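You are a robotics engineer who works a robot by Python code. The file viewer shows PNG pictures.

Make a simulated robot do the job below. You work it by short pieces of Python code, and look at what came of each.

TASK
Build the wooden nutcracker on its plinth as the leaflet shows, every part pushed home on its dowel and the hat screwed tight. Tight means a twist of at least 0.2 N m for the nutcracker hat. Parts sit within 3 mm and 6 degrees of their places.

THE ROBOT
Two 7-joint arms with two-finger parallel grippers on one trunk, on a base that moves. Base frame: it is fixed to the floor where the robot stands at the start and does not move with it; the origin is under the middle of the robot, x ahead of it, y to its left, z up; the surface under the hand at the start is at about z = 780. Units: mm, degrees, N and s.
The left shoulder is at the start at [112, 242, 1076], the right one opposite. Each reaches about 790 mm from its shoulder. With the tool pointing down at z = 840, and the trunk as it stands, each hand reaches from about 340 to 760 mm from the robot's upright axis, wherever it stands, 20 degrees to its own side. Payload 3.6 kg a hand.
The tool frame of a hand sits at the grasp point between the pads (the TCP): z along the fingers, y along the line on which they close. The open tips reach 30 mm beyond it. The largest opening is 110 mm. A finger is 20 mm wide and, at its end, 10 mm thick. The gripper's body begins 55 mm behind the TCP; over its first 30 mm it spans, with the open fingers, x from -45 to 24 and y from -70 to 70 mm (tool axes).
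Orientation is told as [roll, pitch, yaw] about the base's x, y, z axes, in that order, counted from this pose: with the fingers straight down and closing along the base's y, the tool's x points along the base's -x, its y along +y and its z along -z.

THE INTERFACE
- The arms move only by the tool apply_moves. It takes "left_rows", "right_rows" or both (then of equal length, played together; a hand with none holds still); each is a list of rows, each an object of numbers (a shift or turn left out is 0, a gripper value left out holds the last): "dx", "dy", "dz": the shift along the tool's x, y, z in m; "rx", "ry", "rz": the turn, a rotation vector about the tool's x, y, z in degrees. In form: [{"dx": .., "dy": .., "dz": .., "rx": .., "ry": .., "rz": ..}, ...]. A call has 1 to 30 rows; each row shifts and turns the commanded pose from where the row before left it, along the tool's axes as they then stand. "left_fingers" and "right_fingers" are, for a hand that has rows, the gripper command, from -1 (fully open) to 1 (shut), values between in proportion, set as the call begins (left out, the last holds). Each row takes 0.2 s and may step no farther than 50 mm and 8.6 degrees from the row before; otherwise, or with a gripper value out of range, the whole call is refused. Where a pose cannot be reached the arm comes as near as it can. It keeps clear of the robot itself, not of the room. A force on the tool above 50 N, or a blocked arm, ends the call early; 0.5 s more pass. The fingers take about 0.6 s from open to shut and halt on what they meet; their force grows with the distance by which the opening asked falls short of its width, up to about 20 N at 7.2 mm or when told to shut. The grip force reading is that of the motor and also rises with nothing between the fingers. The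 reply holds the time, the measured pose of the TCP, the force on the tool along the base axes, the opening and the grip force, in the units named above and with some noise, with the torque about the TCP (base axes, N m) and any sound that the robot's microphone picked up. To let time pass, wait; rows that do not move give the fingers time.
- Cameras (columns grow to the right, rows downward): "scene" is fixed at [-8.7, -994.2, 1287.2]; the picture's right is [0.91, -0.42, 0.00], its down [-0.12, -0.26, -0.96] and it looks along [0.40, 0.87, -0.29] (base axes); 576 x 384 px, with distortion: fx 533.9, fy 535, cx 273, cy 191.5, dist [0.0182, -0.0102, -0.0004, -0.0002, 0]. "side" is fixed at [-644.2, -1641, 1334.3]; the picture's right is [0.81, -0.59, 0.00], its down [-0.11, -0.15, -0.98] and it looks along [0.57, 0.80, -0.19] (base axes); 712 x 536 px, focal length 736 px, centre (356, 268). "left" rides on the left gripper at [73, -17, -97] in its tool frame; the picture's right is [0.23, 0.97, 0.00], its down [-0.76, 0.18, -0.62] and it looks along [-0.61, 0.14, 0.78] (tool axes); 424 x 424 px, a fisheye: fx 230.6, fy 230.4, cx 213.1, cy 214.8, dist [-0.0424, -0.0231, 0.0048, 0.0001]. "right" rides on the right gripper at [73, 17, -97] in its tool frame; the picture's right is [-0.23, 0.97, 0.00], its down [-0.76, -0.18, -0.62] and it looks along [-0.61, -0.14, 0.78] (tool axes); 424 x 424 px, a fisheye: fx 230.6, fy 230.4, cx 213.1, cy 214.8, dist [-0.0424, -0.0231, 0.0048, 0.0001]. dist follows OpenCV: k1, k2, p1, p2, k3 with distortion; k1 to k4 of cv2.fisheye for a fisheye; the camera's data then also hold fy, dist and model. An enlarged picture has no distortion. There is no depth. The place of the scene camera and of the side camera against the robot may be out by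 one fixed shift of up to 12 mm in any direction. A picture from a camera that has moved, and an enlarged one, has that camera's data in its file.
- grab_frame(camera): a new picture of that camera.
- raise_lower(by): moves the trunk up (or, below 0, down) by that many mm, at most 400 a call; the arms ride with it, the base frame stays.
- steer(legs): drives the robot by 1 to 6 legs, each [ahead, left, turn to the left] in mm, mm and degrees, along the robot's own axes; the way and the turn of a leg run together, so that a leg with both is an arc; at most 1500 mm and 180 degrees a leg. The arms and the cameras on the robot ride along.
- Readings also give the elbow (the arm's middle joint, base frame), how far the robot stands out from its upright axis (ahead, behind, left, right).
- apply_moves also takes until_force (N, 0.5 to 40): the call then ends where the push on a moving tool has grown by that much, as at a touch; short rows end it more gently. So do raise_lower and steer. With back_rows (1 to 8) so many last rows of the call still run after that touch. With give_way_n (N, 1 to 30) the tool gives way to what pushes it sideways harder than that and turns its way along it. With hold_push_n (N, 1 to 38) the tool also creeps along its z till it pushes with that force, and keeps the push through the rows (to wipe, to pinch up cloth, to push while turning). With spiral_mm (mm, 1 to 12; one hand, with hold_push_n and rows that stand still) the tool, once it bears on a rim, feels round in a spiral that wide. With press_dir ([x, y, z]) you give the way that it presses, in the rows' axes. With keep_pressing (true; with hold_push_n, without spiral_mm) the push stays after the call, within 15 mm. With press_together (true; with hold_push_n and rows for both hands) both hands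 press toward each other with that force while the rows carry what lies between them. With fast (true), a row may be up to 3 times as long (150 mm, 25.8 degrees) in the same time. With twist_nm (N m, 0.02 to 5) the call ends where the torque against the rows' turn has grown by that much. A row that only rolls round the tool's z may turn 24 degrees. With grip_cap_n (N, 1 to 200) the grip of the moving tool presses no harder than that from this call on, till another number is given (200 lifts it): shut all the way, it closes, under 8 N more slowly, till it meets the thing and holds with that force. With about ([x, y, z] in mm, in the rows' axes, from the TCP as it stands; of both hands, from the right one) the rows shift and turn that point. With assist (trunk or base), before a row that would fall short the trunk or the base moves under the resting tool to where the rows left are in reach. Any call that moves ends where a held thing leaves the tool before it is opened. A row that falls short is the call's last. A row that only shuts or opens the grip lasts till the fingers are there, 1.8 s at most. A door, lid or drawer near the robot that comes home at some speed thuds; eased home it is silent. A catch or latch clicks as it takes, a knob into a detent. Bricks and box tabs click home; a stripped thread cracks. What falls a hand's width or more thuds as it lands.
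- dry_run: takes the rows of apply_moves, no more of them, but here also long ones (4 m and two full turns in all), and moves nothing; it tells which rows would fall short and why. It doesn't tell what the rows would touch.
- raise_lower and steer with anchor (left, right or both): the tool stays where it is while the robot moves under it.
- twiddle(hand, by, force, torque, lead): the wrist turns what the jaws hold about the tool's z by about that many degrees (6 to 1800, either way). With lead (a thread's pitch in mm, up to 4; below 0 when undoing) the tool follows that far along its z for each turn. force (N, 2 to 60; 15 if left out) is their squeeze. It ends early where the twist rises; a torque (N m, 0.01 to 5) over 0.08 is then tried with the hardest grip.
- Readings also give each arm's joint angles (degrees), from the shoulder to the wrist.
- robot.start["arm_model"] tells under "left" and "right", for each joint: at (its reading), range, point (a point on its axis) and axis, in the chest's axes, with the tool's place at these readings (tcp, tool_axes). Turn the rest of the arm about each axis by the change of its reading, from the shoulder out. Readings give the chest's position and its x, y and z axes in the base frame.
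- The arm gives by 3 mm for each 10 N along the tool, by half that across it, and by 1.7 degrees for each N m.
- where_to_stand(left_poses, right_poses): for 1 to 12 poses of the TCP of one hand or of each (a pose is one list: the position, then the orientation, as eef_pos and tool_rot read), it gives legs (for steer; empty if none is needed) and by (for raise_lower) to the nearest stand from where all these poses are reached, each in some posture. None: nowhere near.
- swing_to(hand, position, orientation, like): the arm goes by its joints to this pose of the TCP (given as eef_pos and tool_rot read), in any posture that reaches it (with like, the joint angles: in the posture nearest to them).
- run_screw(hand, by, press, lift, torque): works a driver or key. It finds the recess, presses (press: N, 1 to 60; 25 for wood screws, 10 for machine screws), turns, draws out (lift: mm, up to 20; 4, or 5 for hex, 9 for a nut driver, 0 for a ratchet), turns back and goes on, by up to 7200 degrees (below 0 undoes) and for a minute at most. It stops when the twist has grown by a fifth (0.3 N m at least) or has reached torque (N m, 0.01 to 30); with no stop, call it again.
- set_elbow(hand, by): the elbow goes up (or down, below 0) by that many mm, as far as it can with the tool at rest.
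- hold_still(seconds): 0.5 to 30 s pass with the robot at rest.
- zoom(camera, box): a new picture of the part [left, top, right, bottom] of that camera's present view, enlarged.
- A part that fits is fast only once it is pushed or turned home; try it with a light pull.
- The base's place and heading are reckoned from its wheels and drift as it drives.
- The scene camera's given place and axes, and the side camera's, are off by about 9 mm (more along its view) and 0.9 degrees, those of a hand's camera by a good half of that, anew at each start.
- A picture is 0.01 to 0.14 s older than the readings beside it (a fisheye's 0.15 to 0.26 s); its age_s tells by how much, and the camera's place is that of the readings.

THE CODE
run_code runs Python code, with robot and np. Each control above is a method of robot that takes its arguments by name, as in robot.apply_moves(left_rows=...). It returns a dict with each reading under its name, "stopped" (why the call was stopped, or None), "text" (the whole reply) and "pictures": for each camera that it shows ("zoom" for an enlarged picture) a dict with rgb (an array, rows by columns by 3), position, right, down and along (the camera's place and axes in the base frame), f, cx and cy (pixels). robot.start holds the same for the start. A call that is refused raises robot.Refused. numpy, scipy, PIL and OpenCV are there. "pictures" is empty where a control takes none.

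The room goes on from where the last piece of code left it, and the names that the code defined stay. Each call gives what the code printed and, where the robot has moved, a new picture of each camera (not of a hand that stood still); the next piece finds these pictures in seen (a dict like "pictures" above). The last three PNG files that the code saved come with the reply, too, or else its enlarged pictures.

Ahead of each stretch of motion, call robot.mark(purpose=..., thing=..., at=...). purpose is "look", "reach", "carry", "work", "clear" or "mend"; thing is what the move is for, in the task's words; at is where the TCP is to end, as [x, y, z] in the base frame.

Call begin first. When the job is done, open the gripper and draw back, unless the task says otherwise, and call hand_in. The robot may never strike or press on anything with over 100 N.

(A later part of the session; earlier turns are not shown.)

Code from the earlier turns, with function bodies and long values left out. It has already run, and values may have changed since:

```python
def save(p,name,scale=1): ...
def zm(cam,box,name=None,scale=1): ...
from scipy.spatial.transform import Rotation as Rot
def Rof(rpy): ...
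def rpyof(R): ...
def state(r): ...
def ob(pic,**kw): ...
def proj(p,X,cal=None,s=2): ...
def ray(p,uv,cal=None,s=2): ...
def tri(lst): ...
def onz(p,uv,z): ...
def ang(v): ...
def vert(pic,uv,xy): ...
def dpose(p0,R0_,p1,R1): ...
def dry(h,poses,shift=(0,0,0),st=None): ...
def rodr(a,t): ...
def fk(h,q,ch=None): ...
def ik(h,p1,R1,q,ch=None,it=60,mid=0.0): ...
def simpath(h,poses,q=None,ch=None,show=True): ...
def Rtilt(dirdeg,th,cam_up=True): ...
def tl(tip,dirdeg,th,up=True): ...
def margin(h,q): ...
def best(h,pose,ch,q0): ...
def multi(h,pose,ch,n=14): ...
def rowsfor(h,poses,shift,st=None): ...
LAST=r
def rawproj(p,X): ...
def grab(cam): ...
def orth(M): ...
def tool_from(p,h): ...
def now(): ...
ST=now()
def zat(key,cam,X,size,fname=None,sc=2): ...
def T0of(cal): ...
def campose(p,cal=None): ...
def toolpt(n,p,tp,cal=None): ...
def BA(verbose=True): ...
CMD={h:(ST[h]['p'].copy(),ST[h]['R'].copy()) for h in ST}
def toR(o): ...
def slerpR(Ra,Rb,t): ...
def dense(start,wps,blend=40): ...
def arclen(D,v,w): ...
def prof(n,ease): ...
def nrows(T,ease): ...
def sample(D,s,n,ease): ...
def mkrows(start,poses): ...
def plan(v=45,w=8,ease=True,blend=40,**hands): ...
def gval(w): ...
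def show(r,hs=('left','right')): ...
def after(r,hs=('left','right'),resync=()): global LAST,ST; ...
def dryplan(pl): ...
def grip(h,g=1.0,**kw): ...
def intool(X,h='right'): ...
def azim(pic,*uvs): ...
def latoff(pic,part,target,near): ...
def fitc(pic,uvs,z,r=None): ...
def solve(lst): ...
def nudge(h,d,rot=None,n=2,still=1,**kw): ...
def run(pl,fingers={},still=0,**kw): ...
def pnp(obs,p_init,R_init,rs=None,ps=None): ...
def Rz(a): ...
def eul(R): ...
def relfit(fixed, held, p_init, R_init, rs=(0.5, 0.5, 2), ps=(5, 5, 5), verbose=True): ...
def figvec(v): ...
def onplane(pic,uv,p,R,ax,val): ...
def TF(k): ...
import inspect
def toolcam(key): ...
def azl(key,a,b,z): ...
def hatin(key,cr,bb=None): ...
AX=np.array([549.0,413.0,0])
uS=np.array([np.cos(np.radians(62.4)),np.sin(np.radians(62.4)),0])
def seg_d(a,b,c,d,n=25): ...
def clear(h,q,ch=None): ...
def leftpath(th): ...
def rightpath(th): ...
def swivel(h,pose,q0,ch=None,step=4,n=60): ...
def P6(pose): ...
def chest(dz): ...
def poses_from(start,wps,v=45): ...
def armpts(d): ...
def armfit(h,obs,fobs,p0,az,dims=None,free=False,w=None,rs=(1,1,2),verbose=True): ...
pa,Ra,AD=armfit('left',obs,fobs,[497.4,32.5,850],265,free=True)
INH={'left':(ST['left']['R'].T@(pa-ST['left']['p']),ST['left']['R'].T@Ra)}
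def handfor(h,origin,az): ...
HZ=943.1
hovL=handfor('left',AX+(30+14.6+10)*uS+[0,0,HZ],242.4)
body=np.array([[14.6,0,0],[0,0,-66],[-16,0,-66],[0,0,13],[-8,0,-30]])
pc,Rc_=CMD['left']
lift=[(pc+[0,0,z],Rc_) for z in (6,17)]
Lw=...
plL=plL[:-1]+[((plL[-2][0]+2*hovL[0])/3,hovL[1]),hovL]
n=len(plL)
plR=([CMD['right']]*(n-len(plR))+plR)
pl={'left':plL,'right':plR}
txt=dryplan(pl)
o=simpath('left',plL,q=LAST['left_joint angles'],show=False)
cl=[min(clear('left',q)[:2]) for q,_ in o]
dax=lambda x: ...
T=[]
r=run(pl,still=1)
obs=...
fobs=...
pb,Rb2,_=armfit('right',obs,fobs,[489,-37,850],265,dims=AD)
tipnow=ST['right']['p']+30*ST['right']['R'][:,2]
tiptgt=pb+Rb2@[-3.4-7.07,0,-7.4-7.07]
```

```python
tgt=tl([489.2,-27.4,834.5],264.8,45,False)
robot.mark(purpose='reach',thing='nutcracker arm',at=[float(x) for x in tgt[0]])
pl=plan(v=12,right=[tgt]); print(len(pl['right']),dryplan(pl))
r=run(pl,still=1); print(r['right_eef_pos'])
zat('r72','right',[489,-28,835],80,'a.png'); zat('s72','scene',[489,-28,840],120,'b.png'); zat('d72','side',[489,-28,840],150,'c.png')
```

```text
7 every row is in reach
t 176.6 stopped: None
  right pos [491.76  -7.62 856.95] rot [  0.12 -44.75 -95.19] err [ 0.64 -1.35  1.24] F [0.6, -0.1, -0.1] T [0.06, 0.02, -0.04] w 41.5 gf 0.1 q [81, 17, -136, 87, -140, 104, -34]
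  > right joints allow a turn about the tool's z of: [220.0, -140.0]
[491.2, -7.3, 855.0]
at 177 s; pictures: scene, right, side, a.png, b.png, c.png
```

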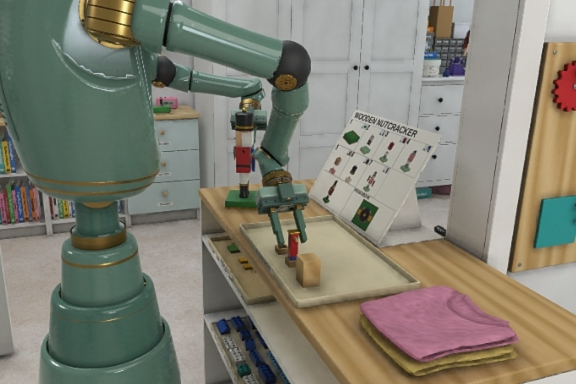

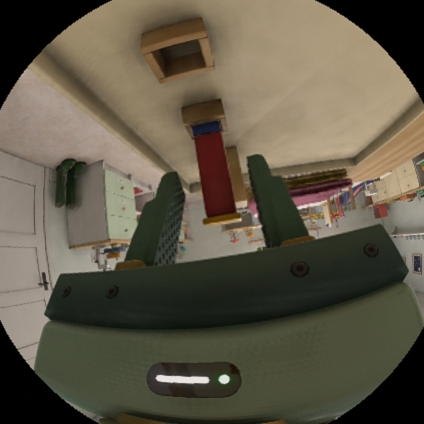

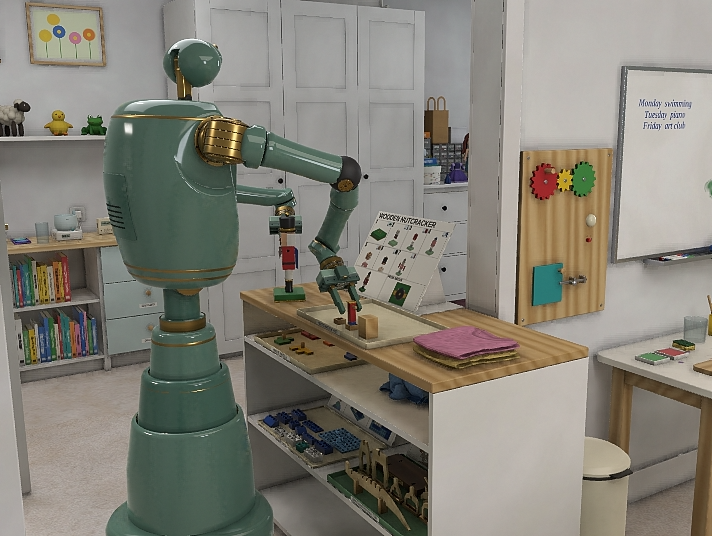

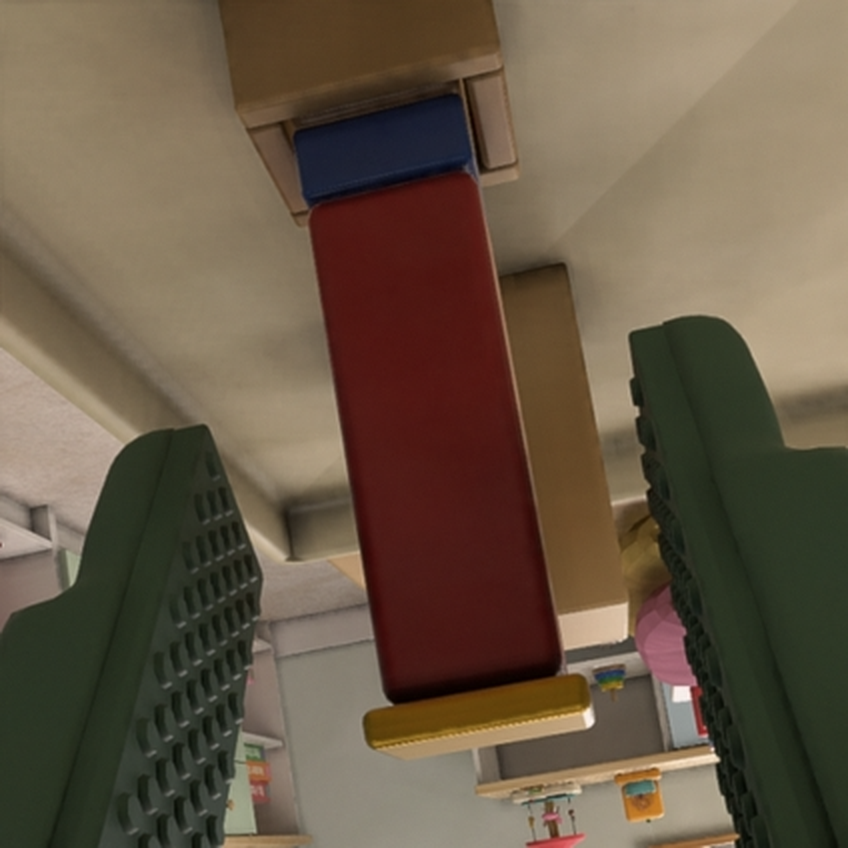

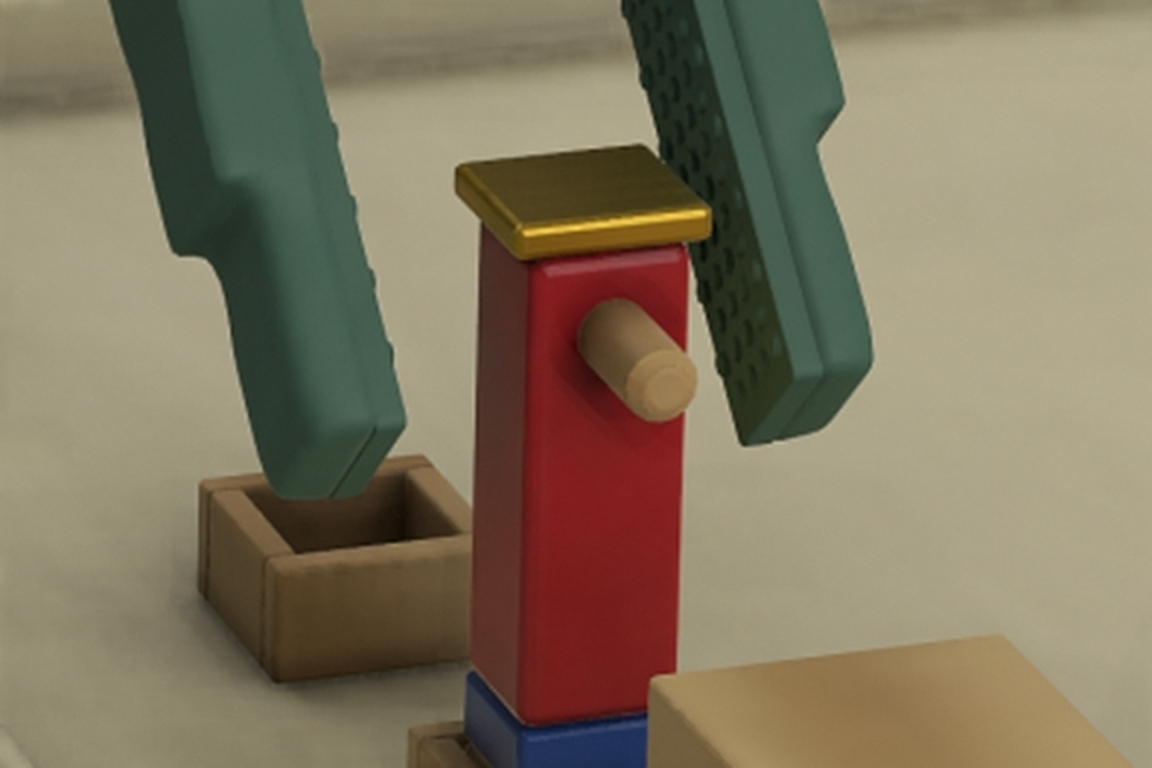

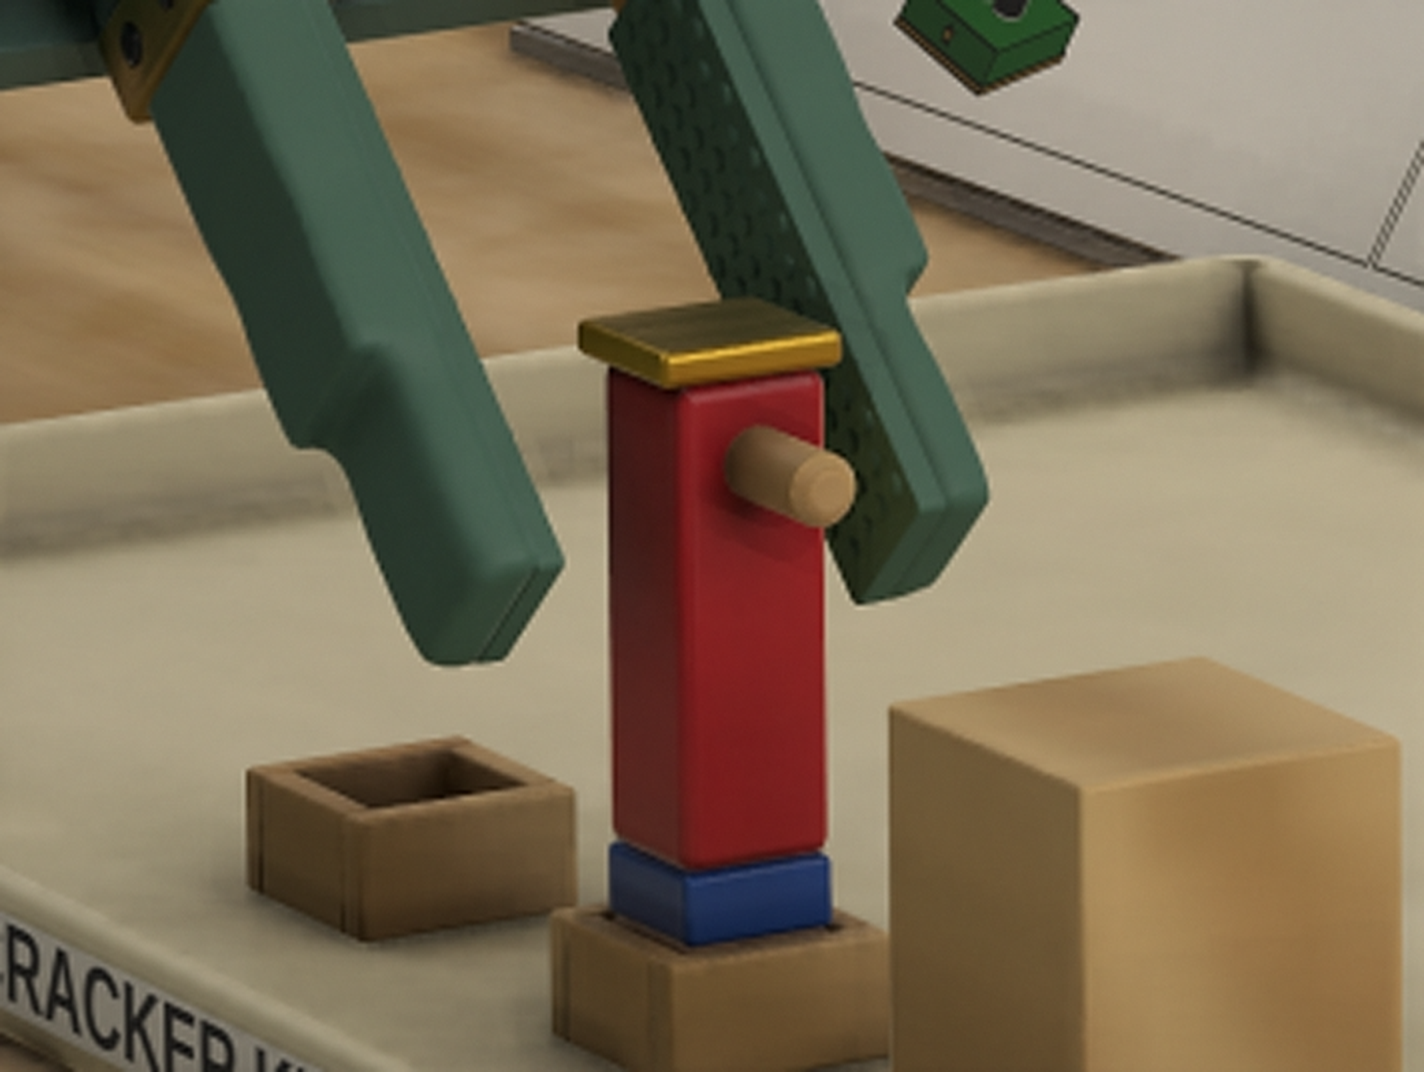

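```python
obs=[('d72','eim',(667,354)),('d72','eom',(579,322)),('d72','eop',(753,297)),('d72','eip',(841,333)),('d72','bim',(686,873)),('d72','bom',(612,843)),('d72','bip',(828,853)),('d72','d',(828,494)),('d72','uim',(668,389)),('d72','uip',(841,364)),
     ('s72','eim',(520,227)),('s72','eom',(455,166)),('s72','eop',(645,143)),('s72','eip',(711,207)),('s72','d',(665,387)),('s72','bom',(471,670)),('s72','bim',(524,729)),('s72','uim',(520,261)),
     ('r72','bom',(308,205)),('r72','bop',(475,168)),('r72','uom',(362,711)),('r72','uop',(583,671)),('r72','eom',(370,749)),('r72','eop',(592,708))]
fobs=[('d72',(-1,-1),(565,564)),('d72',(1,-1),(505,658)),('d72',(1,1),(858,605)),('d72',(-1,1),(920,511)),('s72',(-1,-1),(407,423)),('s72',(1,-1),(362,493)),('s72',(1,1),(742,446)),('s72',(-1,1),(794,377)),
      ('r72',(1,-1),(207,424)),('r72',(1,1),(629,332))]
pb,Rb2,_=armfit('right',obs,fobs,[489,-37,850],265,dims=AD)
c=Rb2.T@(ST['right']['p']+ST['right']['R']@[-10,0,30]-pb)
ok=c[0]<-2 and abs(c[1])<1.6 and c[2]+(18.5+c[0])<9.0; print(c,ok)
if ok:
    r=grip('right',1.0)
    zat('r73','right',[489,-28,835],80,'a.png'); zat('s73','scene',[489,-28,840],120,'b.png'); zat('d73','side',[489,-28,840],150,'c.png')
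```

```text
res [-0.5  1.   0.2 -0.3  0.7 -0.4  0.4 -1.1  1.3  0.2  1.3 -1.2  0.7 -1.  -1.2  0.  -0.7  0.6  0.6  0.2 -0.   0.3  0.8 -0.6  1.1 -0.1  0.9 -0.8  0.1  0.3  0.1
 -0.4  0.4 -0.3 -0.4  0.  -1.3  0.1 -2.6 -0.8 -0.1 -0.4 -0.2 -0.8 -0.8 -0.4 -1.  -0.1  0.2  0.3 -0.7  1.8 -1.5  0.5 -0.7 -0.7  0.1  0.6 -1.5  1.2 -1.   0.3
 -0.4 -0.6  2.6  1.3  3.1  1. ]
origin [488.93 -38.41 850.83] +- [0.17 0.28 0.15] rot [ -0.03   0.18 -95.45] +- [0.22 0.14 0.31]
dims [17.25 15.85 56.6  21.46 18.48 13.27 14.66] finger [0.21 0.01] {'right': array([0.7, 0.3, 0.5]), 'scene': array([-0.5,  1.1, -1.7]), 'side': array([-2. , -0.4, -1.6])}
upper fingertip corner in arm frame [-2.67  0.09 -8.15]
[-2.67  0.09 -8.15] True
t 177.1 stopped: None
  right pos [491.82  -7.44 857.22] rot [  0.11 -44.83 -95.2 ] err [ 0.69 -1.16  1.51] F [0.5, -0.3, 1.7] T [-0.07, -0.06, 0.03] w 16.8 gf 19.8 q [81, 17, -136, 87, -140, 104, -34]
  > right joints allow a turn about the tool's z of: [220.0, -140.0]
at 177 s; pictures: scene, right, side, a.png, b.png, c.png
```

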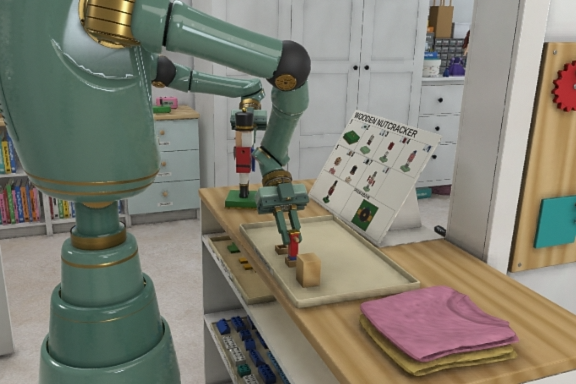

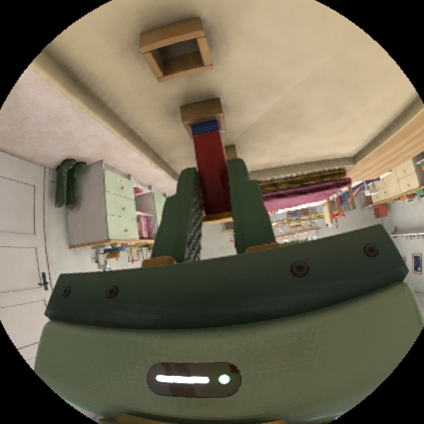

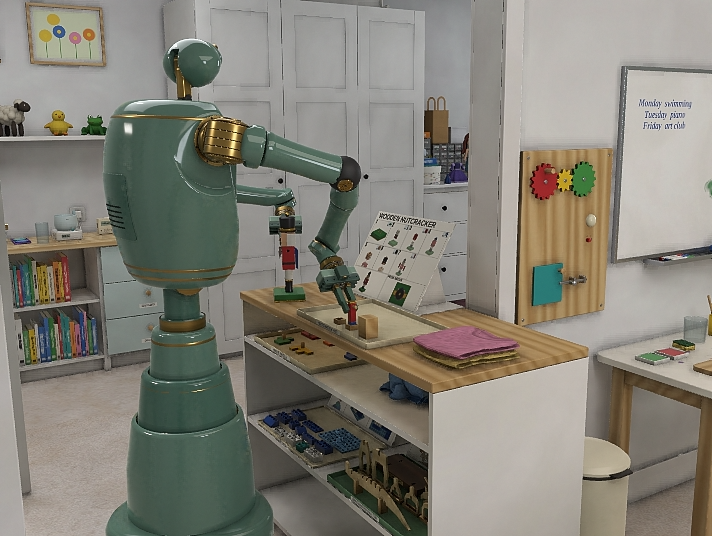

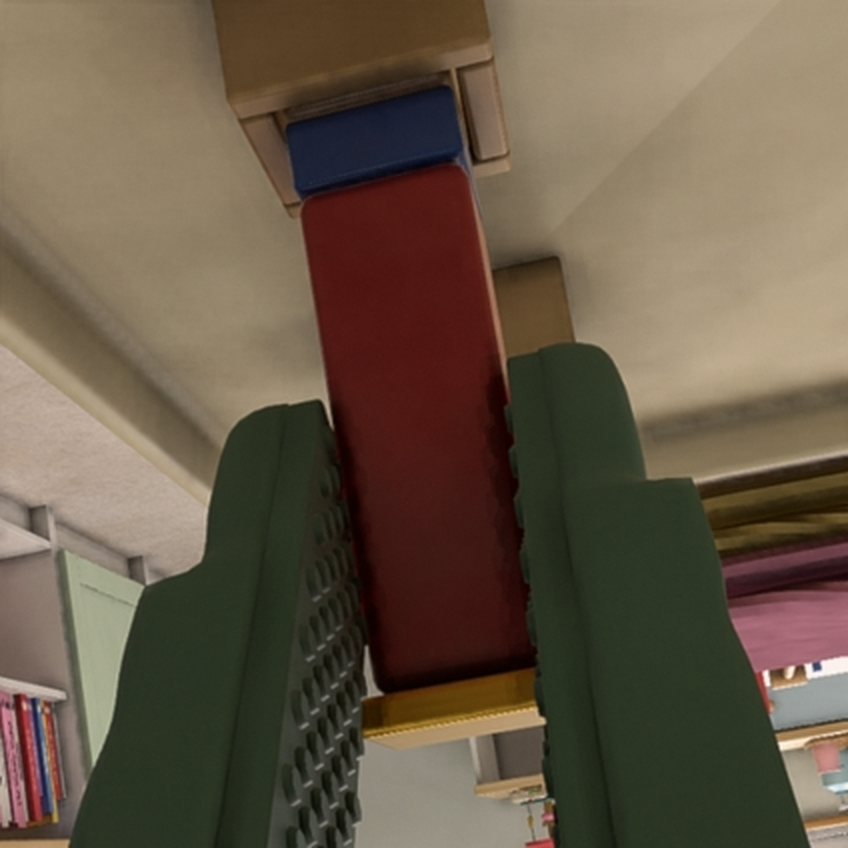

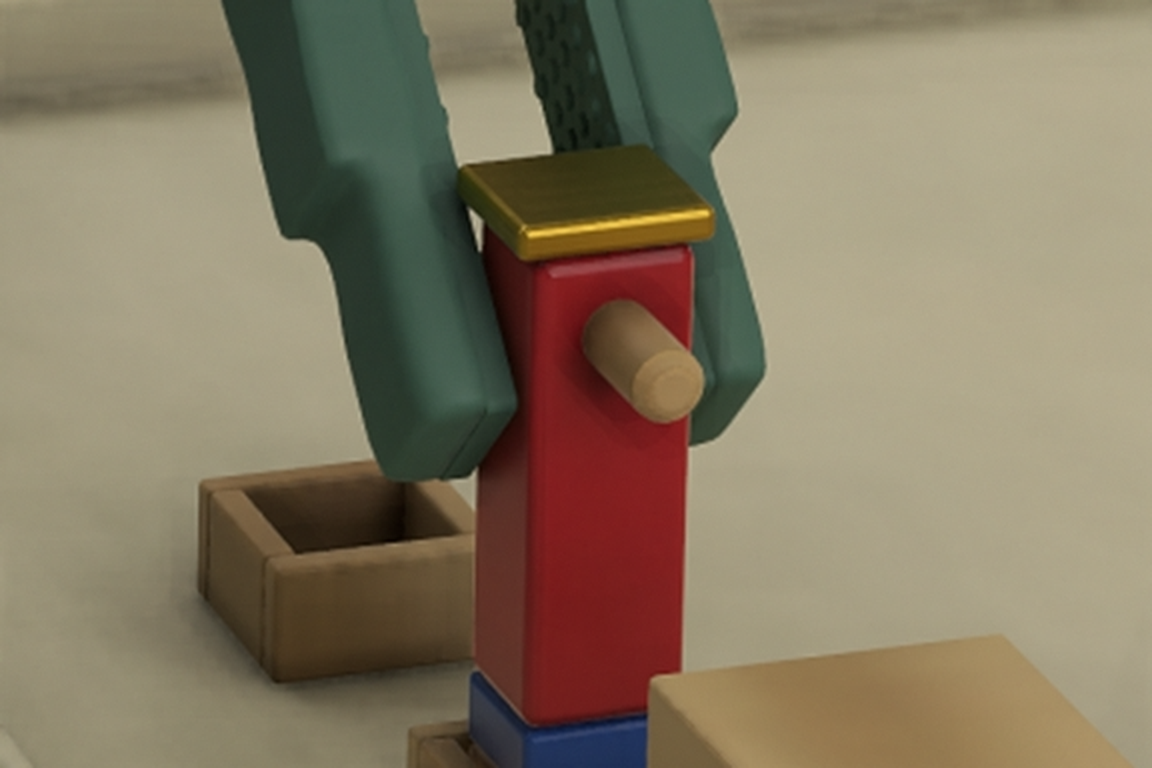

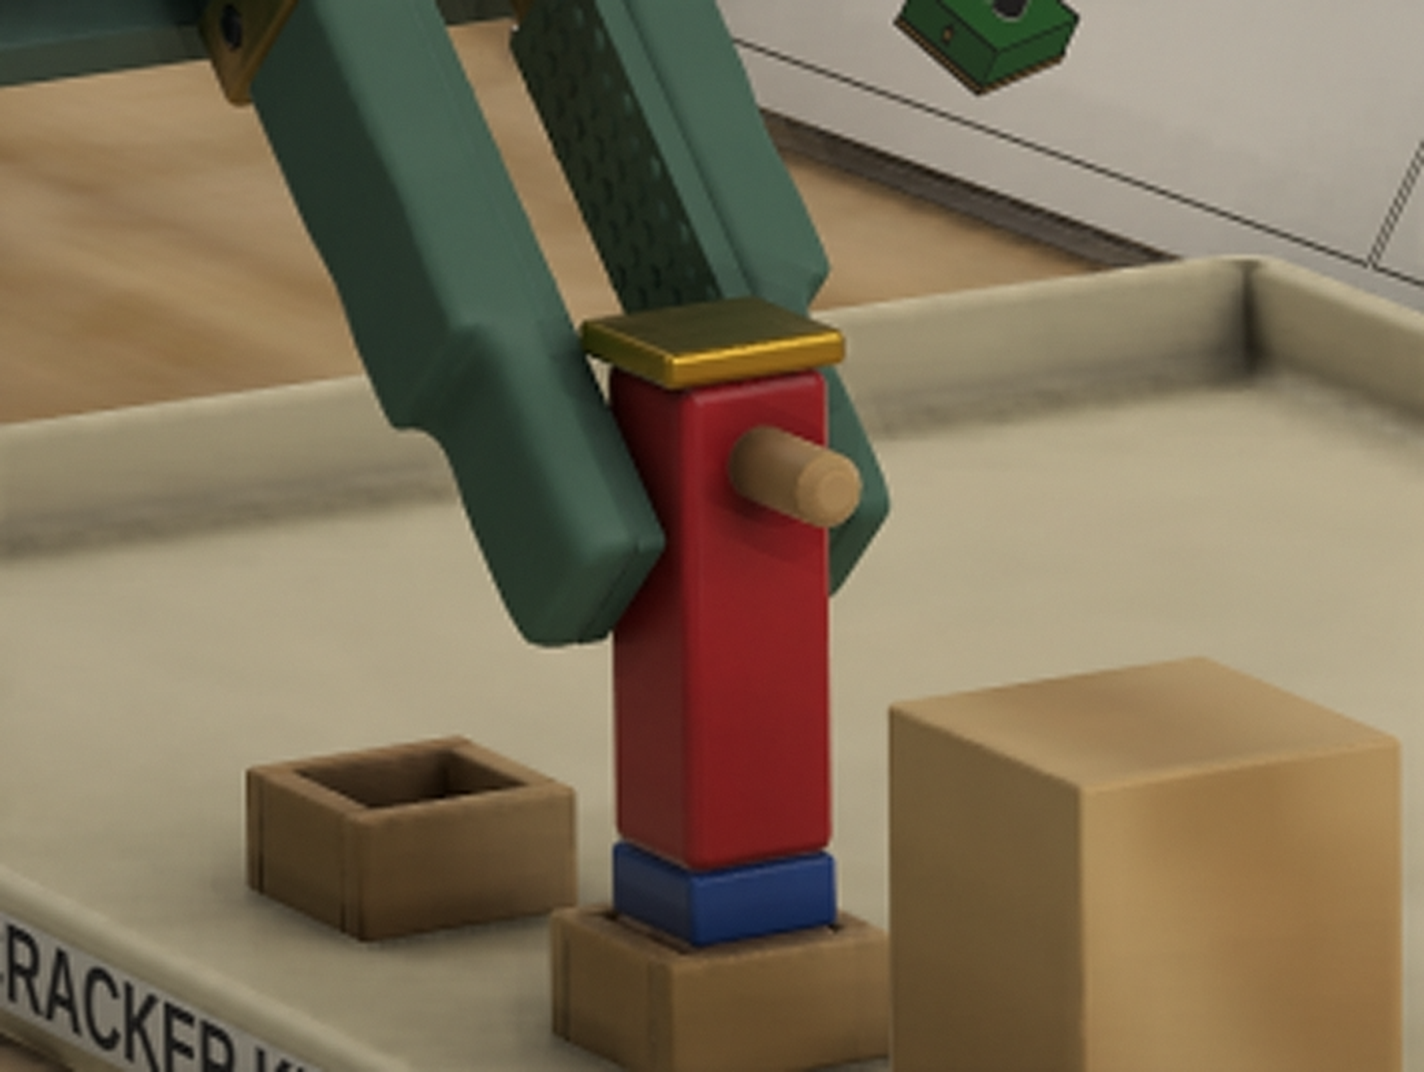

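```python
obs=[('d73','eim',(672,355)),('d73','eom',(582,323)),('d73','eop',(756,297)),('d73','eip',(845,333)),('d73','bim',(690,873)),('d73','bom',(616,843)),('d73','bip',(832,853)),('d73','d',(835,494)),('d73','uim',(672,389)),('d73','uip',(845,364)),
     ('s73','eim',(524,228)),('s73','eom',(459,167)),('s73','eop',(649,144)),('s73','eip',(715,208)),('s73','d',(672,388)),('s73','bom',(475,670)),('s73','bim',(528,730)),('s73','uim',(524,262)),
     ('r73','bom',(299,198)),('r73','bop',(466,160)),('r73','tom',(378,697))]
fobs=[('d73',(-1,-1),(666,544)),('d73',(1,-1),(607,637)),('s73',(-1,-1),(517,409)),('s73',(1,-1),(470,475)),('r73',(1,-1),(323,399)),('r73',(1,1),(508,358))]
pb,Rb2,_=armfit('right',obs,fobs,[489,-38,851],265,dims=AD)
INH['right']=(ST['right']['R'].T@(pb-ST['right']['p']),ST['right']['R'].T@Rb2)
print(INH['right'][0], eul(Rtilt(0,45,False)@INH['right'][1]))
zat('l73','left',AX+40*uS+[0,0,930],110,'a.png')
zat('l74','left',AX+30*uS+[0,0,890],220,'b.png')
zat('s74','scene',AX+[0,0,930],150,'c.png'); zat('d74','side',AX+[0,0,930],150)
```

```text
res [-0.5  0.7  0.1 -0.3  0.1 -0.2  0.3 -1.1  1.4  0.3  0.6 -0.9  0.4 -1.  -1.7 -0.  -0.4  0.8  0.4  0.3  0.2  0.6 -0.  -0.1 -0.1  0.1  0.8 -0.9 -0.3  0.3 -0.9
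  0.4  0.3  0.  -0.2  0.3 -0.1  0.3 -2.  -0.7  1.4 -0.3 -0.1  0.5 -0.6  0.9  0.3 -1.  -0.1  0.3  0.6  0.2  0.1  0.6]
origin [489.02 -38.72 850.59] +- [0.21 0.35 0.17] rot [ -0.11   0.12 -94.65] +- [0.24 0.17 0.31]
dims [17.26 15.87 56.57 21.49 18.46 13.27 14.68] finger [-0.15  0.14] {'right': array([ 0.2,  0.4, -0.2]), 'scene': array([-0.4,  0.9, -1.5]), 'side': array([-1.7, -0.3, -1.4])}
upper fingertip corner in arm frame [-3.15  0.05 -7.6 ]
[-17.6   -0.    26.85] [-0.19 -0.05  0.47]
at 177 s; pictures: a.png, b.png, c.png
```

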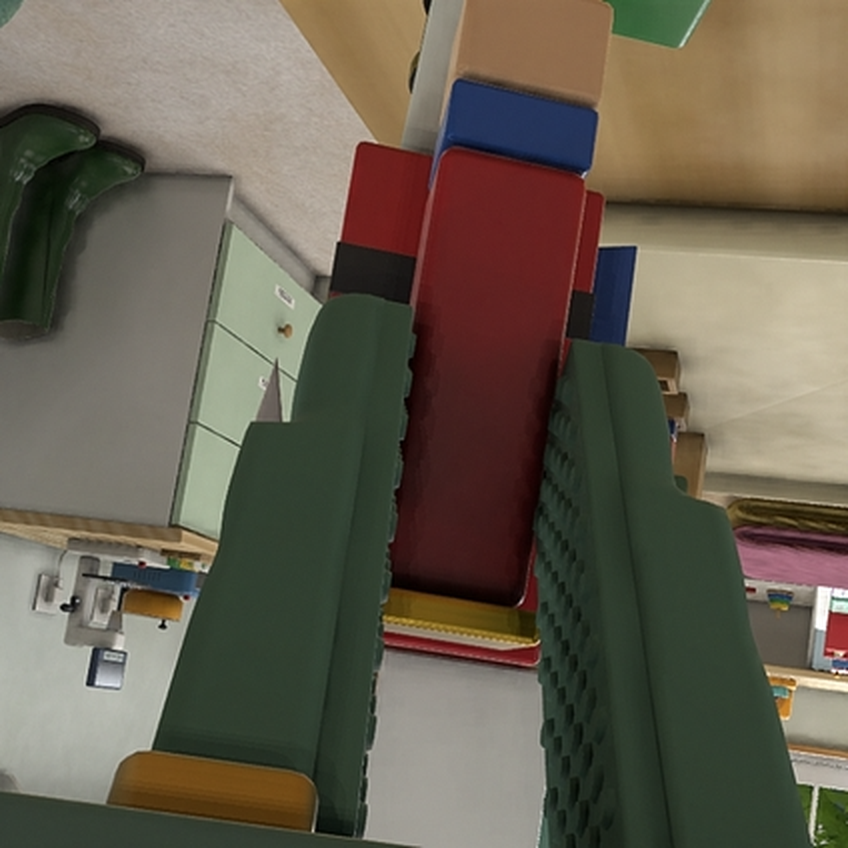

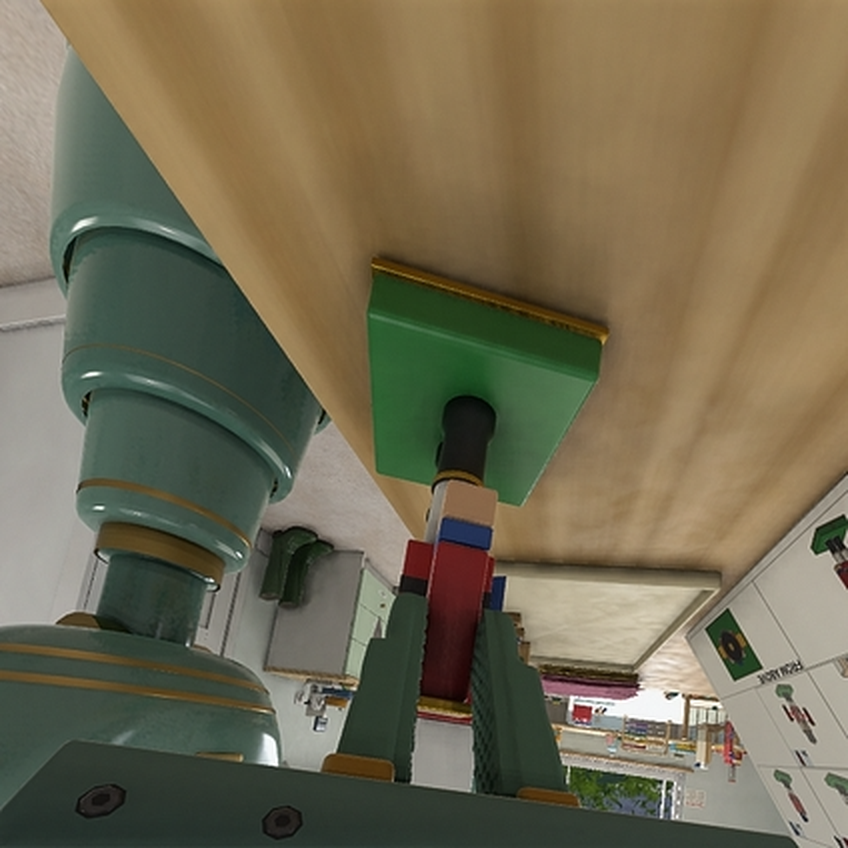

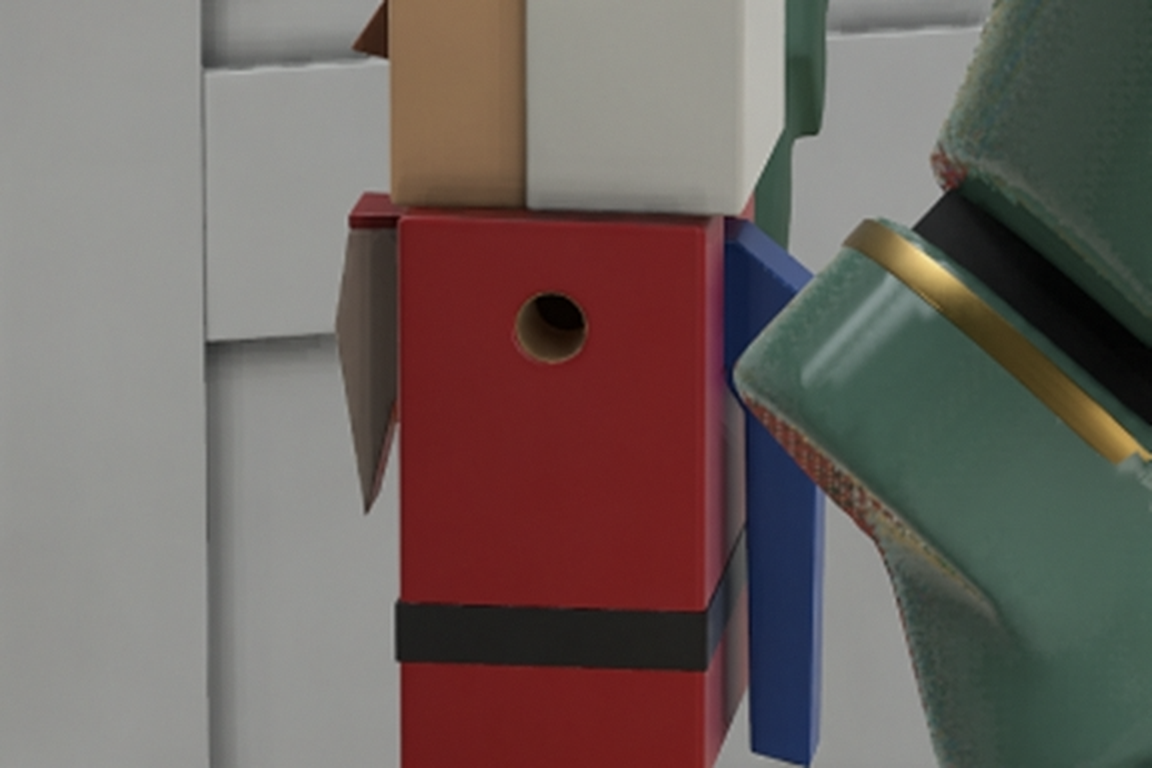

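```python
hovR=handfor('right',AX-(30+14.6+10)*uS+[0,0,HZ],62.4); print(hovR[0],rpyof(hovR[1]))
pc,Rc_=CMD['right']
lift=[(pc+[0,0,z],Rc_) for z in (6,17)]
def mk(xm):
    Rw=[(pc+[0,2,42],Rc_,20),tl([xm,70,915],325,42,False)+(80,),tl([xm,230,930],25,42,False)+(70,),(hovR[0]-30*uS+[0,0,3],hovR[1],25),hovR]
    L=lift+poses_from(lift[-1],Rw)
    return L[:-1]+[((L[-2][0]+2*hovR[0])/3,hovR[1]),hovR]
for xm in (510,540,570):
    L=mk(xm); print(xm,len(L),dryplan({'right':L}))
    o=simpath('right',L,q=LAST['right_joint angles'],show=False); print('  max err',round(max(e for _,e in o),1),'J5',[int(q[4]) for q,_ in o],'final',np.round(o[-1][0]))
```

```text
[508.93 336.88 949.66] [  0.26 -44.95  61.74]
510 26 right hand would fall short: row 12, 13, 14, 15, 16, 17, 18, 19, 20, 21, 22, 23 (row 12: joint 3, 5 at its end (1 is at the shoulder); short by 9.0 mm and 5.0 degrees; another posture of the arm reaches the last pose; with assist the robot looks for a place from which the rows are in reach)
  max err 204.2 J5 [-142, -144, -144, -146, -149, -151, -153, -155, -157, -160, -163, -164, -164, -164, -164, -164, -164, -164, -164, -164, -164, -164, -164, -164, -164, -164] final [  58.   21.  -92.  105. -164.   53. -158.]
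540 26 right hand would fall short: row 13, 14, 15, 16, 17, 18, 19, 20, 21, 22, 23 (row 13: joint 3, 5 at its end (1 is at the shoulder); short by 15.0 mm and 8.0 degrees; another posture of the arm reaches the last pose; with assist the robot looks for a place from which the rows are in reach)
  max err 169.5 J5 [-142, -144, -144, -146, -148, -150, -152, -154, -157, -159, -162, -164, -164, -164, -164, -164, -164, -164, -164, -164, -164, -164, -164, -164, -164, -164] final [  58.   21.  -92.  105. -164.   53. -158.]
570 26 right hand would fall short: row 14, 15, 16, 17, 18, 19, 20, 21, 22, 23 (row 14: joint 3, 5 at its end (1 is at the shoulder); short by 14.0 mm and 8.0 degrees; another posture of the arm reaches the last pose; with assist the robot looks for a place from which the rows are in reach)
  max err 200.8 J5 [-142, -144, -144, -146, -148, -150, -152, -154, -156, -158, -161, -163, -164, -164, -164, -164, -164, -164, -164, -164, -164, -164, -164, -164, -164, -164] final [  60.   21.  -94.  105. -164.   52. -156.]
at 177 s; pictures: scene, side
```

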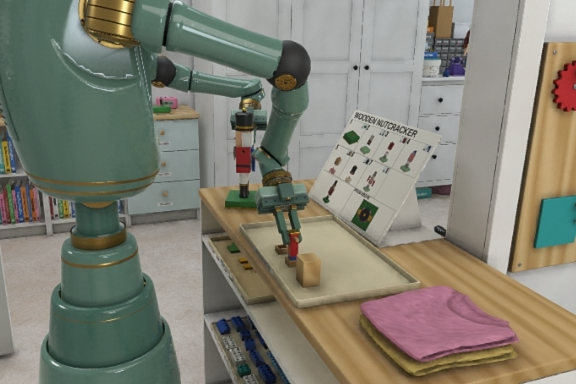

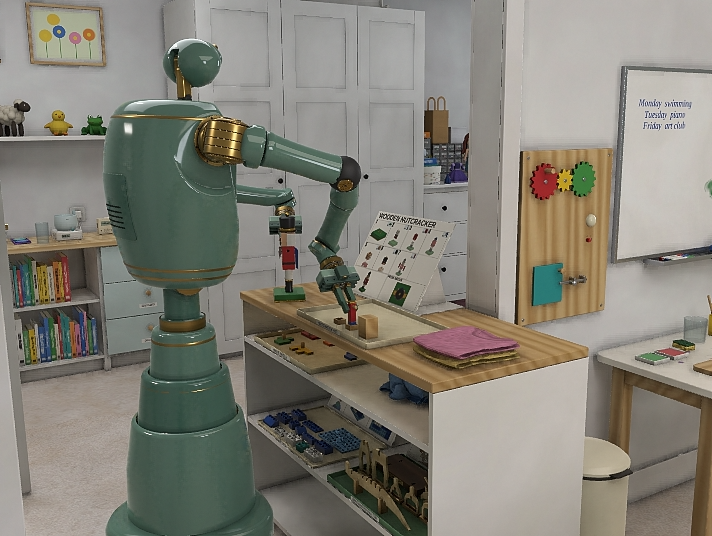

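```python
endR=handfor('right',AX-(30-6)*uS+[0,0,HZ],62.4)
for nm,ps in (('hover',hovR),('end',endR)):
    o=swivel('right',ps,[75,16,-105,95,-155,45,-140]); print(nm,len(o)); 
    for q in o[::max(1,len(o)//4)]+o[-1:]: print('   ',np.round(q).astype(int),np.round(fk('right',q)[2][3]).astype(int))
def mk(xm,t1,t2,y2=250):
    Rw=[(pc+[0,2,42],Rc_,20),tl([xm-10,90,915],322,t1,False)+(80,),tl([xm,y2,930],25,t2,False)+(60,),(hovR[0]-22*uS+[0,0,2],hovR[1],20),hovR]
    L=lift+poses_from(lift[-1],Rw)
    return L[:-1]+[((L[-2][0]+2*hovR[0])/3,hovR[1]),hovR]
for a in ((530,25,25),(530,18,22),(550,22,28),(550,15,15)):
    L=mk(*a); print(a,len(L),dryplan({'right':L}))
    o=simpath('right',L,q=LAST['right_joint angles'],show=False); print('  max err',round(max(e for _,e in o),1),'J5',[int(q[4]) for q,_ in o],'final',np.round(o[-1][0]))
```

```text
hover 61
    [  58   21  -92  105 -164   53 -158] [ 407  -65 1127]
    [  58   21  -92  105 -164   53 -158] [ 407  -65 1127]
    [  58   21  -92  105 -164   53 -158] [ 407  -65 1127]
    [  58   21  -92  105 -164   53 -158] [ 407  -65 1127]
    [  58   21  -92  105 -164   53 -158] [ 407  -65 1127]
    [  58   21  -92  105 -164   53 -158] [ 407  -65 1127]
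end 16
    [  50   15  -82   99 -164   58 -172] [ 389  -35 1094]
    [  58   15  -90   99 -162   53 -161] [ 410  -37 1121]
    [  65   15  -99   99 -162   48 -151] [ 429  -35 1150]
    [  72   13 -107   99 -162   44 -140] [ 445  -28 1179]
    [  77   12 -112   99 -164   41 -131] [ 455  -20 1200]
(530, 25, 25) 26 right hand would fall short: row 21, 22, 23, 24 (row 21: joint 5 at its end (1 is at the shoulder); short by 4.0 mm and 2.0 degrees; another posture of the arm reaches the last pose; with assist the robot looks for a place from which the rows are in reach)
  max err 47.9 J5 [-142, -144, -144, -145, -147, -148, -149, -149, -150, -151, -152, -152, -153, -153, -153, -153, -153, -155, -157, -160, -164, -164, -164, -164, -164, -164] final [  60.   21.  -94.  105. -164.   52. -156.]
(530, 18, 22) 27 right hand would fall short: row 23, 24, 25 (row 23: joint 5 at its end (1 is at the shoulder); short by 8.0 mm and 5.0 degrees; another posture of the arm reaches the last pose; with assist the robot looks for a place from which the rows are in reach)
  max err 34.2 J5 [-142, -144, -144, -145, -146, -146, -147, -147, -147, -147, -147, -147, -147, -147, -147, -147, -147, -148, -150, -152, -157, -162, -164, -164, -164, -164, -164] final [  60.   21.  -94.  105. -164.   52. -156.]
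(550, 22, 28) 26 right hand would fall short: row 21, 22, 23, 24 (row 21: joint 5 at its end (1 is at the shoulder); short by 11.0 mm and 5.0 degrees; another posture of the arm reaches the last pose; with assist the robot looks for a place from which the rows are in reach)
  max err 51.0 J5 [-142, -144, -144, -145, -146, -147, -147, -148, -148, -148, -149, -149, -150, -151, -152, -153, -154, -156, -159, -162, -164, -164, -164, -164, -164, -164] final [  60.   21.  -94.  105. -164.   52. -156.]
(550, 15, 15) 27 right hand would fall short: row 24, 25 (row 24: joint 5 at its end (1 is at the shoulder); short by 5.0 mm and 3.0 degrees; another posture of the arm reaches the last pose; with assist the robot looks for a place from which the rows are in reach)
  max err 14.9 J5 [-142, -144, -144, -145, -145, -146, -146, -145, -144, -143, -142, -141, -140, -139, -137, -136, -135, -135, -137, -141, -146, -154, -162, -164, -164, -164, -164] final [  58.   21.  -92.  105. -164.   53. -158.]
at 177 s; pictures: scene, side
```

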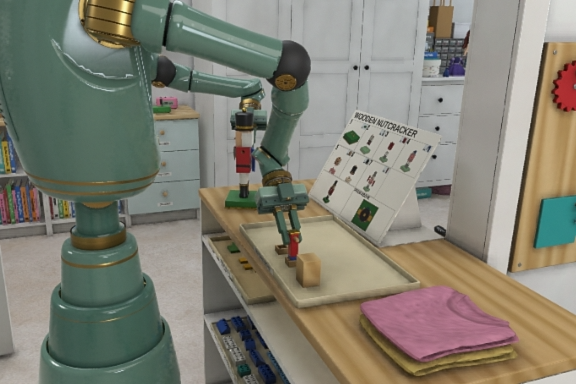

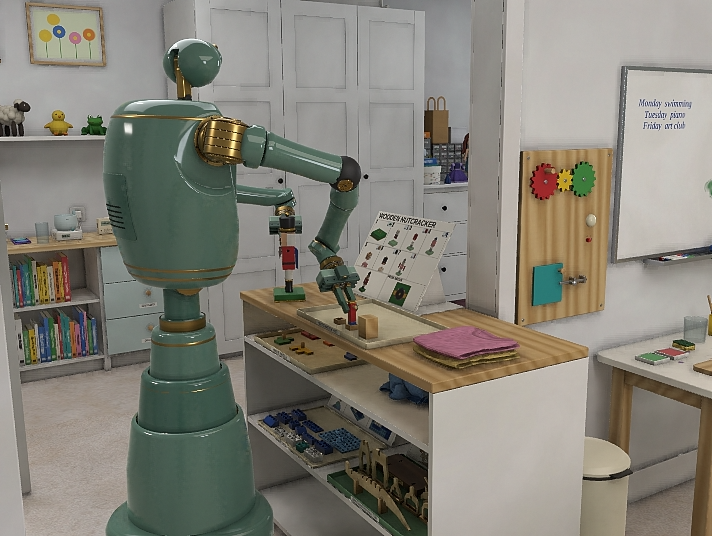

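```python
q0=np.array(LAST['right_joint angles'])
for nm,ps in (('hover',hovR),('end',endR)):
    o=swivel('right',ps,[75,16,-105,95,25,-45,40]); print('flip',nm,len(o))
    for q in o[::max(1,len(o)//5)]+o[-1:]: print('   ',np.round(q).astype(int),np.round(fk('right',q)[2][3]).astype(int),clear('right',q))
def chest(dz):
    b=3.5-0.05*dz; Rb=Rot.from_euler('y',b,degrees=True).as_matrix()
    return dict(p=np.array([119.4+335*np.sin(np.radians(b)),259.2,1306.9+dz]),R=Rb)
endL=handfor('left',AX+(30-6)*uS+[0,0,HZ],242.4)
for dz in (0,-60,-100,-140):
    ch=chest(dz); s=''
    for h,ps,q in (('right',hovR,[80,16,-105,105,-155,45,-130]),('left',hovL,[60,40,-60,70,140,-110,-60])):
        o=swivel(h,ps,q,ch); s+=' %s n=%d best J5 %.0f'%(h,len(o),min(abs(x[4]) for x in o) if o else -1)
    print(dz,s)
qs,_,_,_=ik('right',pc+[0,2,50],Rc_,q0)
pre=(hovR[0]-40*uS,hovR[1])
for seed in ([75,16,-105,105,20,-45,40],[100,5,-130,105,20,-30,70]):
    qe,ep,er,_=ik('right',pre[0],pre[1],seed); print('qe',np.round(qe),ep,er)
    for t in np.linspace(0,1,9):
        q=qs+(qe-qs)*t; p,R,pts,_=fk('right',q); X=p+(INH['right'][0]+body@INH['right'][1].T)@R.T
        print('  ',np.round(p),'z',np.round(R[:,2],2),'toy zmin',round(X[:,2].min()),'toy up',np.round((R@INH['right'][1])[:,2],2),'cam',np.round(p+R@[73,17,-97]),'d',round(min(dax(x) for x in X)))
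```

```text
flip hover 67
    [  1 -23 -20 105  38 -93 -19] [ 174  147 1017] [460, 225, 65]
    [ 17   4 -44 105  47 -80   9] [ 256   15 1004] [494, 225, 65]
    [ 42  19 -74 105  47 -63  34] [ 357  -57 1070] [508, 225, 65]
    [  69   19 -104  105   39  -47   62] [ 433  -59 1168] [502, 225, 65]
    [  89   10 -128  105   22  -37   97] [ 470  -12 1259] [484, 225, 65]
    [ 102   -5 -145  105    2  -36  137] [ 470   59 1325] [461, 225, 65]
    [ 103   -6 -146  105    0  -36  140] [ 469   65 1329] [459, 225, 65]
flip end 66
    [  5 -23 -23  99  36 -89 -17] [ 195  149 1020] [442, 195, 34]
    [ 23   2 -48  99  46 -77  12] [ 281   29 1013] [468, 195, 34]
    [ 48  15 -79  99  48 -60  37] [ 381  -33 1085] [479, 195, 34]
    [  73   13 -108   99   40  -43   66] [ 448  -25 1186] [473, 195, 34]
    [  92    3 -131   99   22  -33  102] [ 472   26 1272] [458, 195, 34]
    [ 103  -11 -147   99    0  -32  143] [ 464   92 1329] [441, 195, 34]
    [ 103  -11 -147   99    0  -32  143] [ 464   92 1329] [441, 195, 34]
0  right n=77 best J5 164 left n=39 best J5 125
-60  right n=9 best J5 163 left n=40 best J5 140
-100  right n=19 best J5 161 left n=40 best J5 146
-140  right n=28 best J5 157 left n=38 best J5 152
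qe [  64.   27. -101.  113.   38.  -50.   59.] 0.01666739794580391 0.003866963772603515
   [491.  -4. 906.] z [-0.06 -0.7  -0.71] toy zmin 833 toy up [0. 0. 1.] cam [519. 114. 923.] d 437
   [430.  67. 876.] z [-0.31 -0.39 -0.86] toy zmin 799 toy up [ 0.11 -0.34  0.93] cam [488. 164. 923.] d 360
   [380. 154. 879.] z [-0.51  0.   -0.86] toy zmin 809 toy up [ 0.07 -0.62  0.78] cam [472. 209. 937.] d 290
   [358. 240. 911.] z [-0.57  0.41 -0.72] toy zmin 853 toy up [-0.1  -0.78  0.62] cam [471. 240. 956.] d 232
   [371. 309. 953.] z [-0.44  0.73 -0.52] toy zmin 907 toy up [-0.32 -0.76  0.56] cam [479. 253. 970.] d 176
   [411. 348. 986.] z [-0.19  0.9  -0.38] toy zmin 942 toy up [-0.48 -0.61  0.63] cam [483. 250. 973.] d 115
   [458. 355. 995.] z [ 0.1   0.92 -0.38] toy zmin 942 toy up [-0.48 -0.4   0.78] cam [476. 237. 969.] d 64
   [489. 336. 979.] z [ 0.3   0.81 -0.51] toy zmin 914 toy up [-0.3  -0.18  0.94] cam [453. 220. 964.] d 48
   [490. 301. 950.] z [ 0.33  0.62 -0.71] toy zmin 877 toy up [-0. -0.  1.] cam [419. 203. 967.] d 80
qe [  83.   20. -123.  113.   24.  -42.   87.] 0.0012715585995906218 9.292342041400479e-05
   [491.  -4. 906.] z [-0.06 -0.7  -0.71] toy zmin 833 toy up [0. 0. 1.] cam [519. 114. 923.] d 437
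   [444.  51. 882.] z [-0.26 -0.46 -0.85] toy zmin 804 toy up [ 0.03 -0.27  0.96] cam [501. 151. 925.] d 374
   [402. 120. 879.] z [-0.43 -0.14 -0.89] toy zmin 803 toy up [-0.02 -0.48  0.88] cam [491. 183. 935.] d 310
   [376. 193. 895.] z [-0.52  0.21 -0.83] toy zmin 826 toy up [-0.15 -0.59  0.8 ] cam [487. 205. 946.] d 253
   [374. 259. 923.] z [-0.47  0.52 -0.71] toy zmin 860 toy up [-0.29 -0.57  0.77] cam [485. 215. 954.] d 202
   [397. 307. 950.] z [-0.31  0.74 -0.6 ] toy zmin 890 toy up [-0.36 -0.45  0.82] cam [478. 216. 958.] d 152
   [433. 330. 966.] z [-0.07  0.83 -0.55] toy zmin 902 toy up [-0.34 -0.28  0.9 ] cam [465. 212. 959.] d 109
   [469. 327. 964.] z [ 0.17  0.79 -0.59] toy zmin 896 toy up [-0.2  -0.12  0.97] cam [444. 207. 961.] d 79
   [490. 301. 950.] z [ 0.33  0.62 -0.71] toy zmin 877 toy up [ 0. -0.  1.] cam [419. 203. 967.] d 80
at 177 s; pictures: none, as the robot has not moved
```

```python
def handfor(h,origin,az,pitch=0.0):
    # pitch>0: the toy arm's lower end swings away from the torso (dowel tip dips)
    t,Rr=INH[h]; R=Rz(az)@Rot.from_euler('y',pitch,degrees=True).as_matrix()@Rr.T; return (np.array(origin,float)-R@t,R)
for az,pt in ((62.4,0),(62.4,1),(62.4,2),(63.4,1),(61.4,1)):
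    s=''
    for d in (54.6,47,30):
        ps=handfor('right',AX-d*uS+[0,0,HZ],az,pt); o=swivel('right',ps,[66,18,-100,102,-160,48,-146]); s+='  d%.0f n=%d J5 %.1f'%(d,len(o),min(abs(x[4]) for x in o) if o else -1)
    print(az,pt,np.round(rpyof(ps[1]),1),s)
hovR=handfor('right',AX-(30+14.6+8)*uS+[0,0,HZ+0.3],62.4,1.0)
def mk(xm,t1,t2,t3):
    Rw=[(pc+[0,2,42],Rc_,20),tl([xm-10,90,915],322,t1,False)+(80,),tl([xm,240,930],25,t2,False)+(60,),handfor('right',AX-(30+14.6+8+32)*uS+[0,0,HZ+2],59,t3)+(20,),hovR]
    L=lift+poses_from(lift[-1],Rw)
    return L[:-1]+[((L[-2][0]+2*hovR[0])/3,slerpR(L[-2][1],hovR[1],0.67)),hovR]
for a in ((530,30,28,8),(530,28,26,7),(540,30,30,9)):
    L=mk(*a); print(a,len(L),dryplan({'right':L}))
    o=simpath('right',L,q=LAST['right_joint angles'],show=False); print('  max err',round(max(e for _,e in o),1),'J5',[int(q[4]) for q,_ in o],'final',np.round(o[-1][0]))
    print('  ',[round(min(dax(x) for x in p+(INH['right'][0]+body@INH['right'][1].T)@R.T)) for p,R in L[-9:]])
```

```text
62.4 0 [  0.3 -45.   61.7]   d55 n=61 J5 164.0  d47 n=6 J5 163.7  d30 n=15 J5 162.2
62.4 1 [  0.2 -44.   61.7]   d55 n=9 J5 163.4  d47 n=13 J5 162.7  d30 n=18 J5 161.1
62.4 2 [  0.2 -43.   61.8]   d55 n=14 J5 162.3  d47 n=17 J5 161.6  d30 n=20 J5 159.8
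63.4 1 [  0.2 -44.   62.7]   d55 n=14 J5 161.9  d47 n=16 J5 161.2  d30 n=18 J5 159.5
61.4 1 [  0.2 -44.   60.7]   d55 n=0 J5 -1.0  d47 n=42 J5 164.0  d30 n=13 J5 162.5
(530, 30, 28, 8) 26 every row is in reach
  max err 0.0 J5 [-142, -144, -144, -146, -147, -148, -150, -151, -152, -153, -154, -156, -157, -158, -158, -159, -159, -160, -160, -161, -162, -163, -163, -163, -163, -163] final [  70.   18. -105.  105. -164.   47. -142.]
   [176, 153, 130, 109, 88, 68, 49, 42, 38]
(530, 28, 26, 7) 26 every row is in reach
  max err 0.0 J5 [-142, -144, -144, -145, -147, -148, -149, -150, -151, -152, -153, -154, -155, -155, -156, -156, -156, -156, -157, -159, -161, -163, -163, -163, -163, -163] final [  70.   18. -105.  105. -164.   47. -143.]
   [176, 153, 131, 109, 90, 70, 50, 42, 38]
(540, 30, 30, 9) 26 every row is in reach
  max err 0.0 J5 [-142, -144, -144, -145, -147, -148, -149, -151, -152, -153, -154, -155, -157, -158, -159, -160, -161, -161, -162, -162, -162, -162, -162, -163, -163, -163] final [  70.   18. -105.  105. -164.   47. -142.]
   [176, 153, 130, 107, 87, 66, 48, 41, 38]
at 177 s; pictures: scene, side
```

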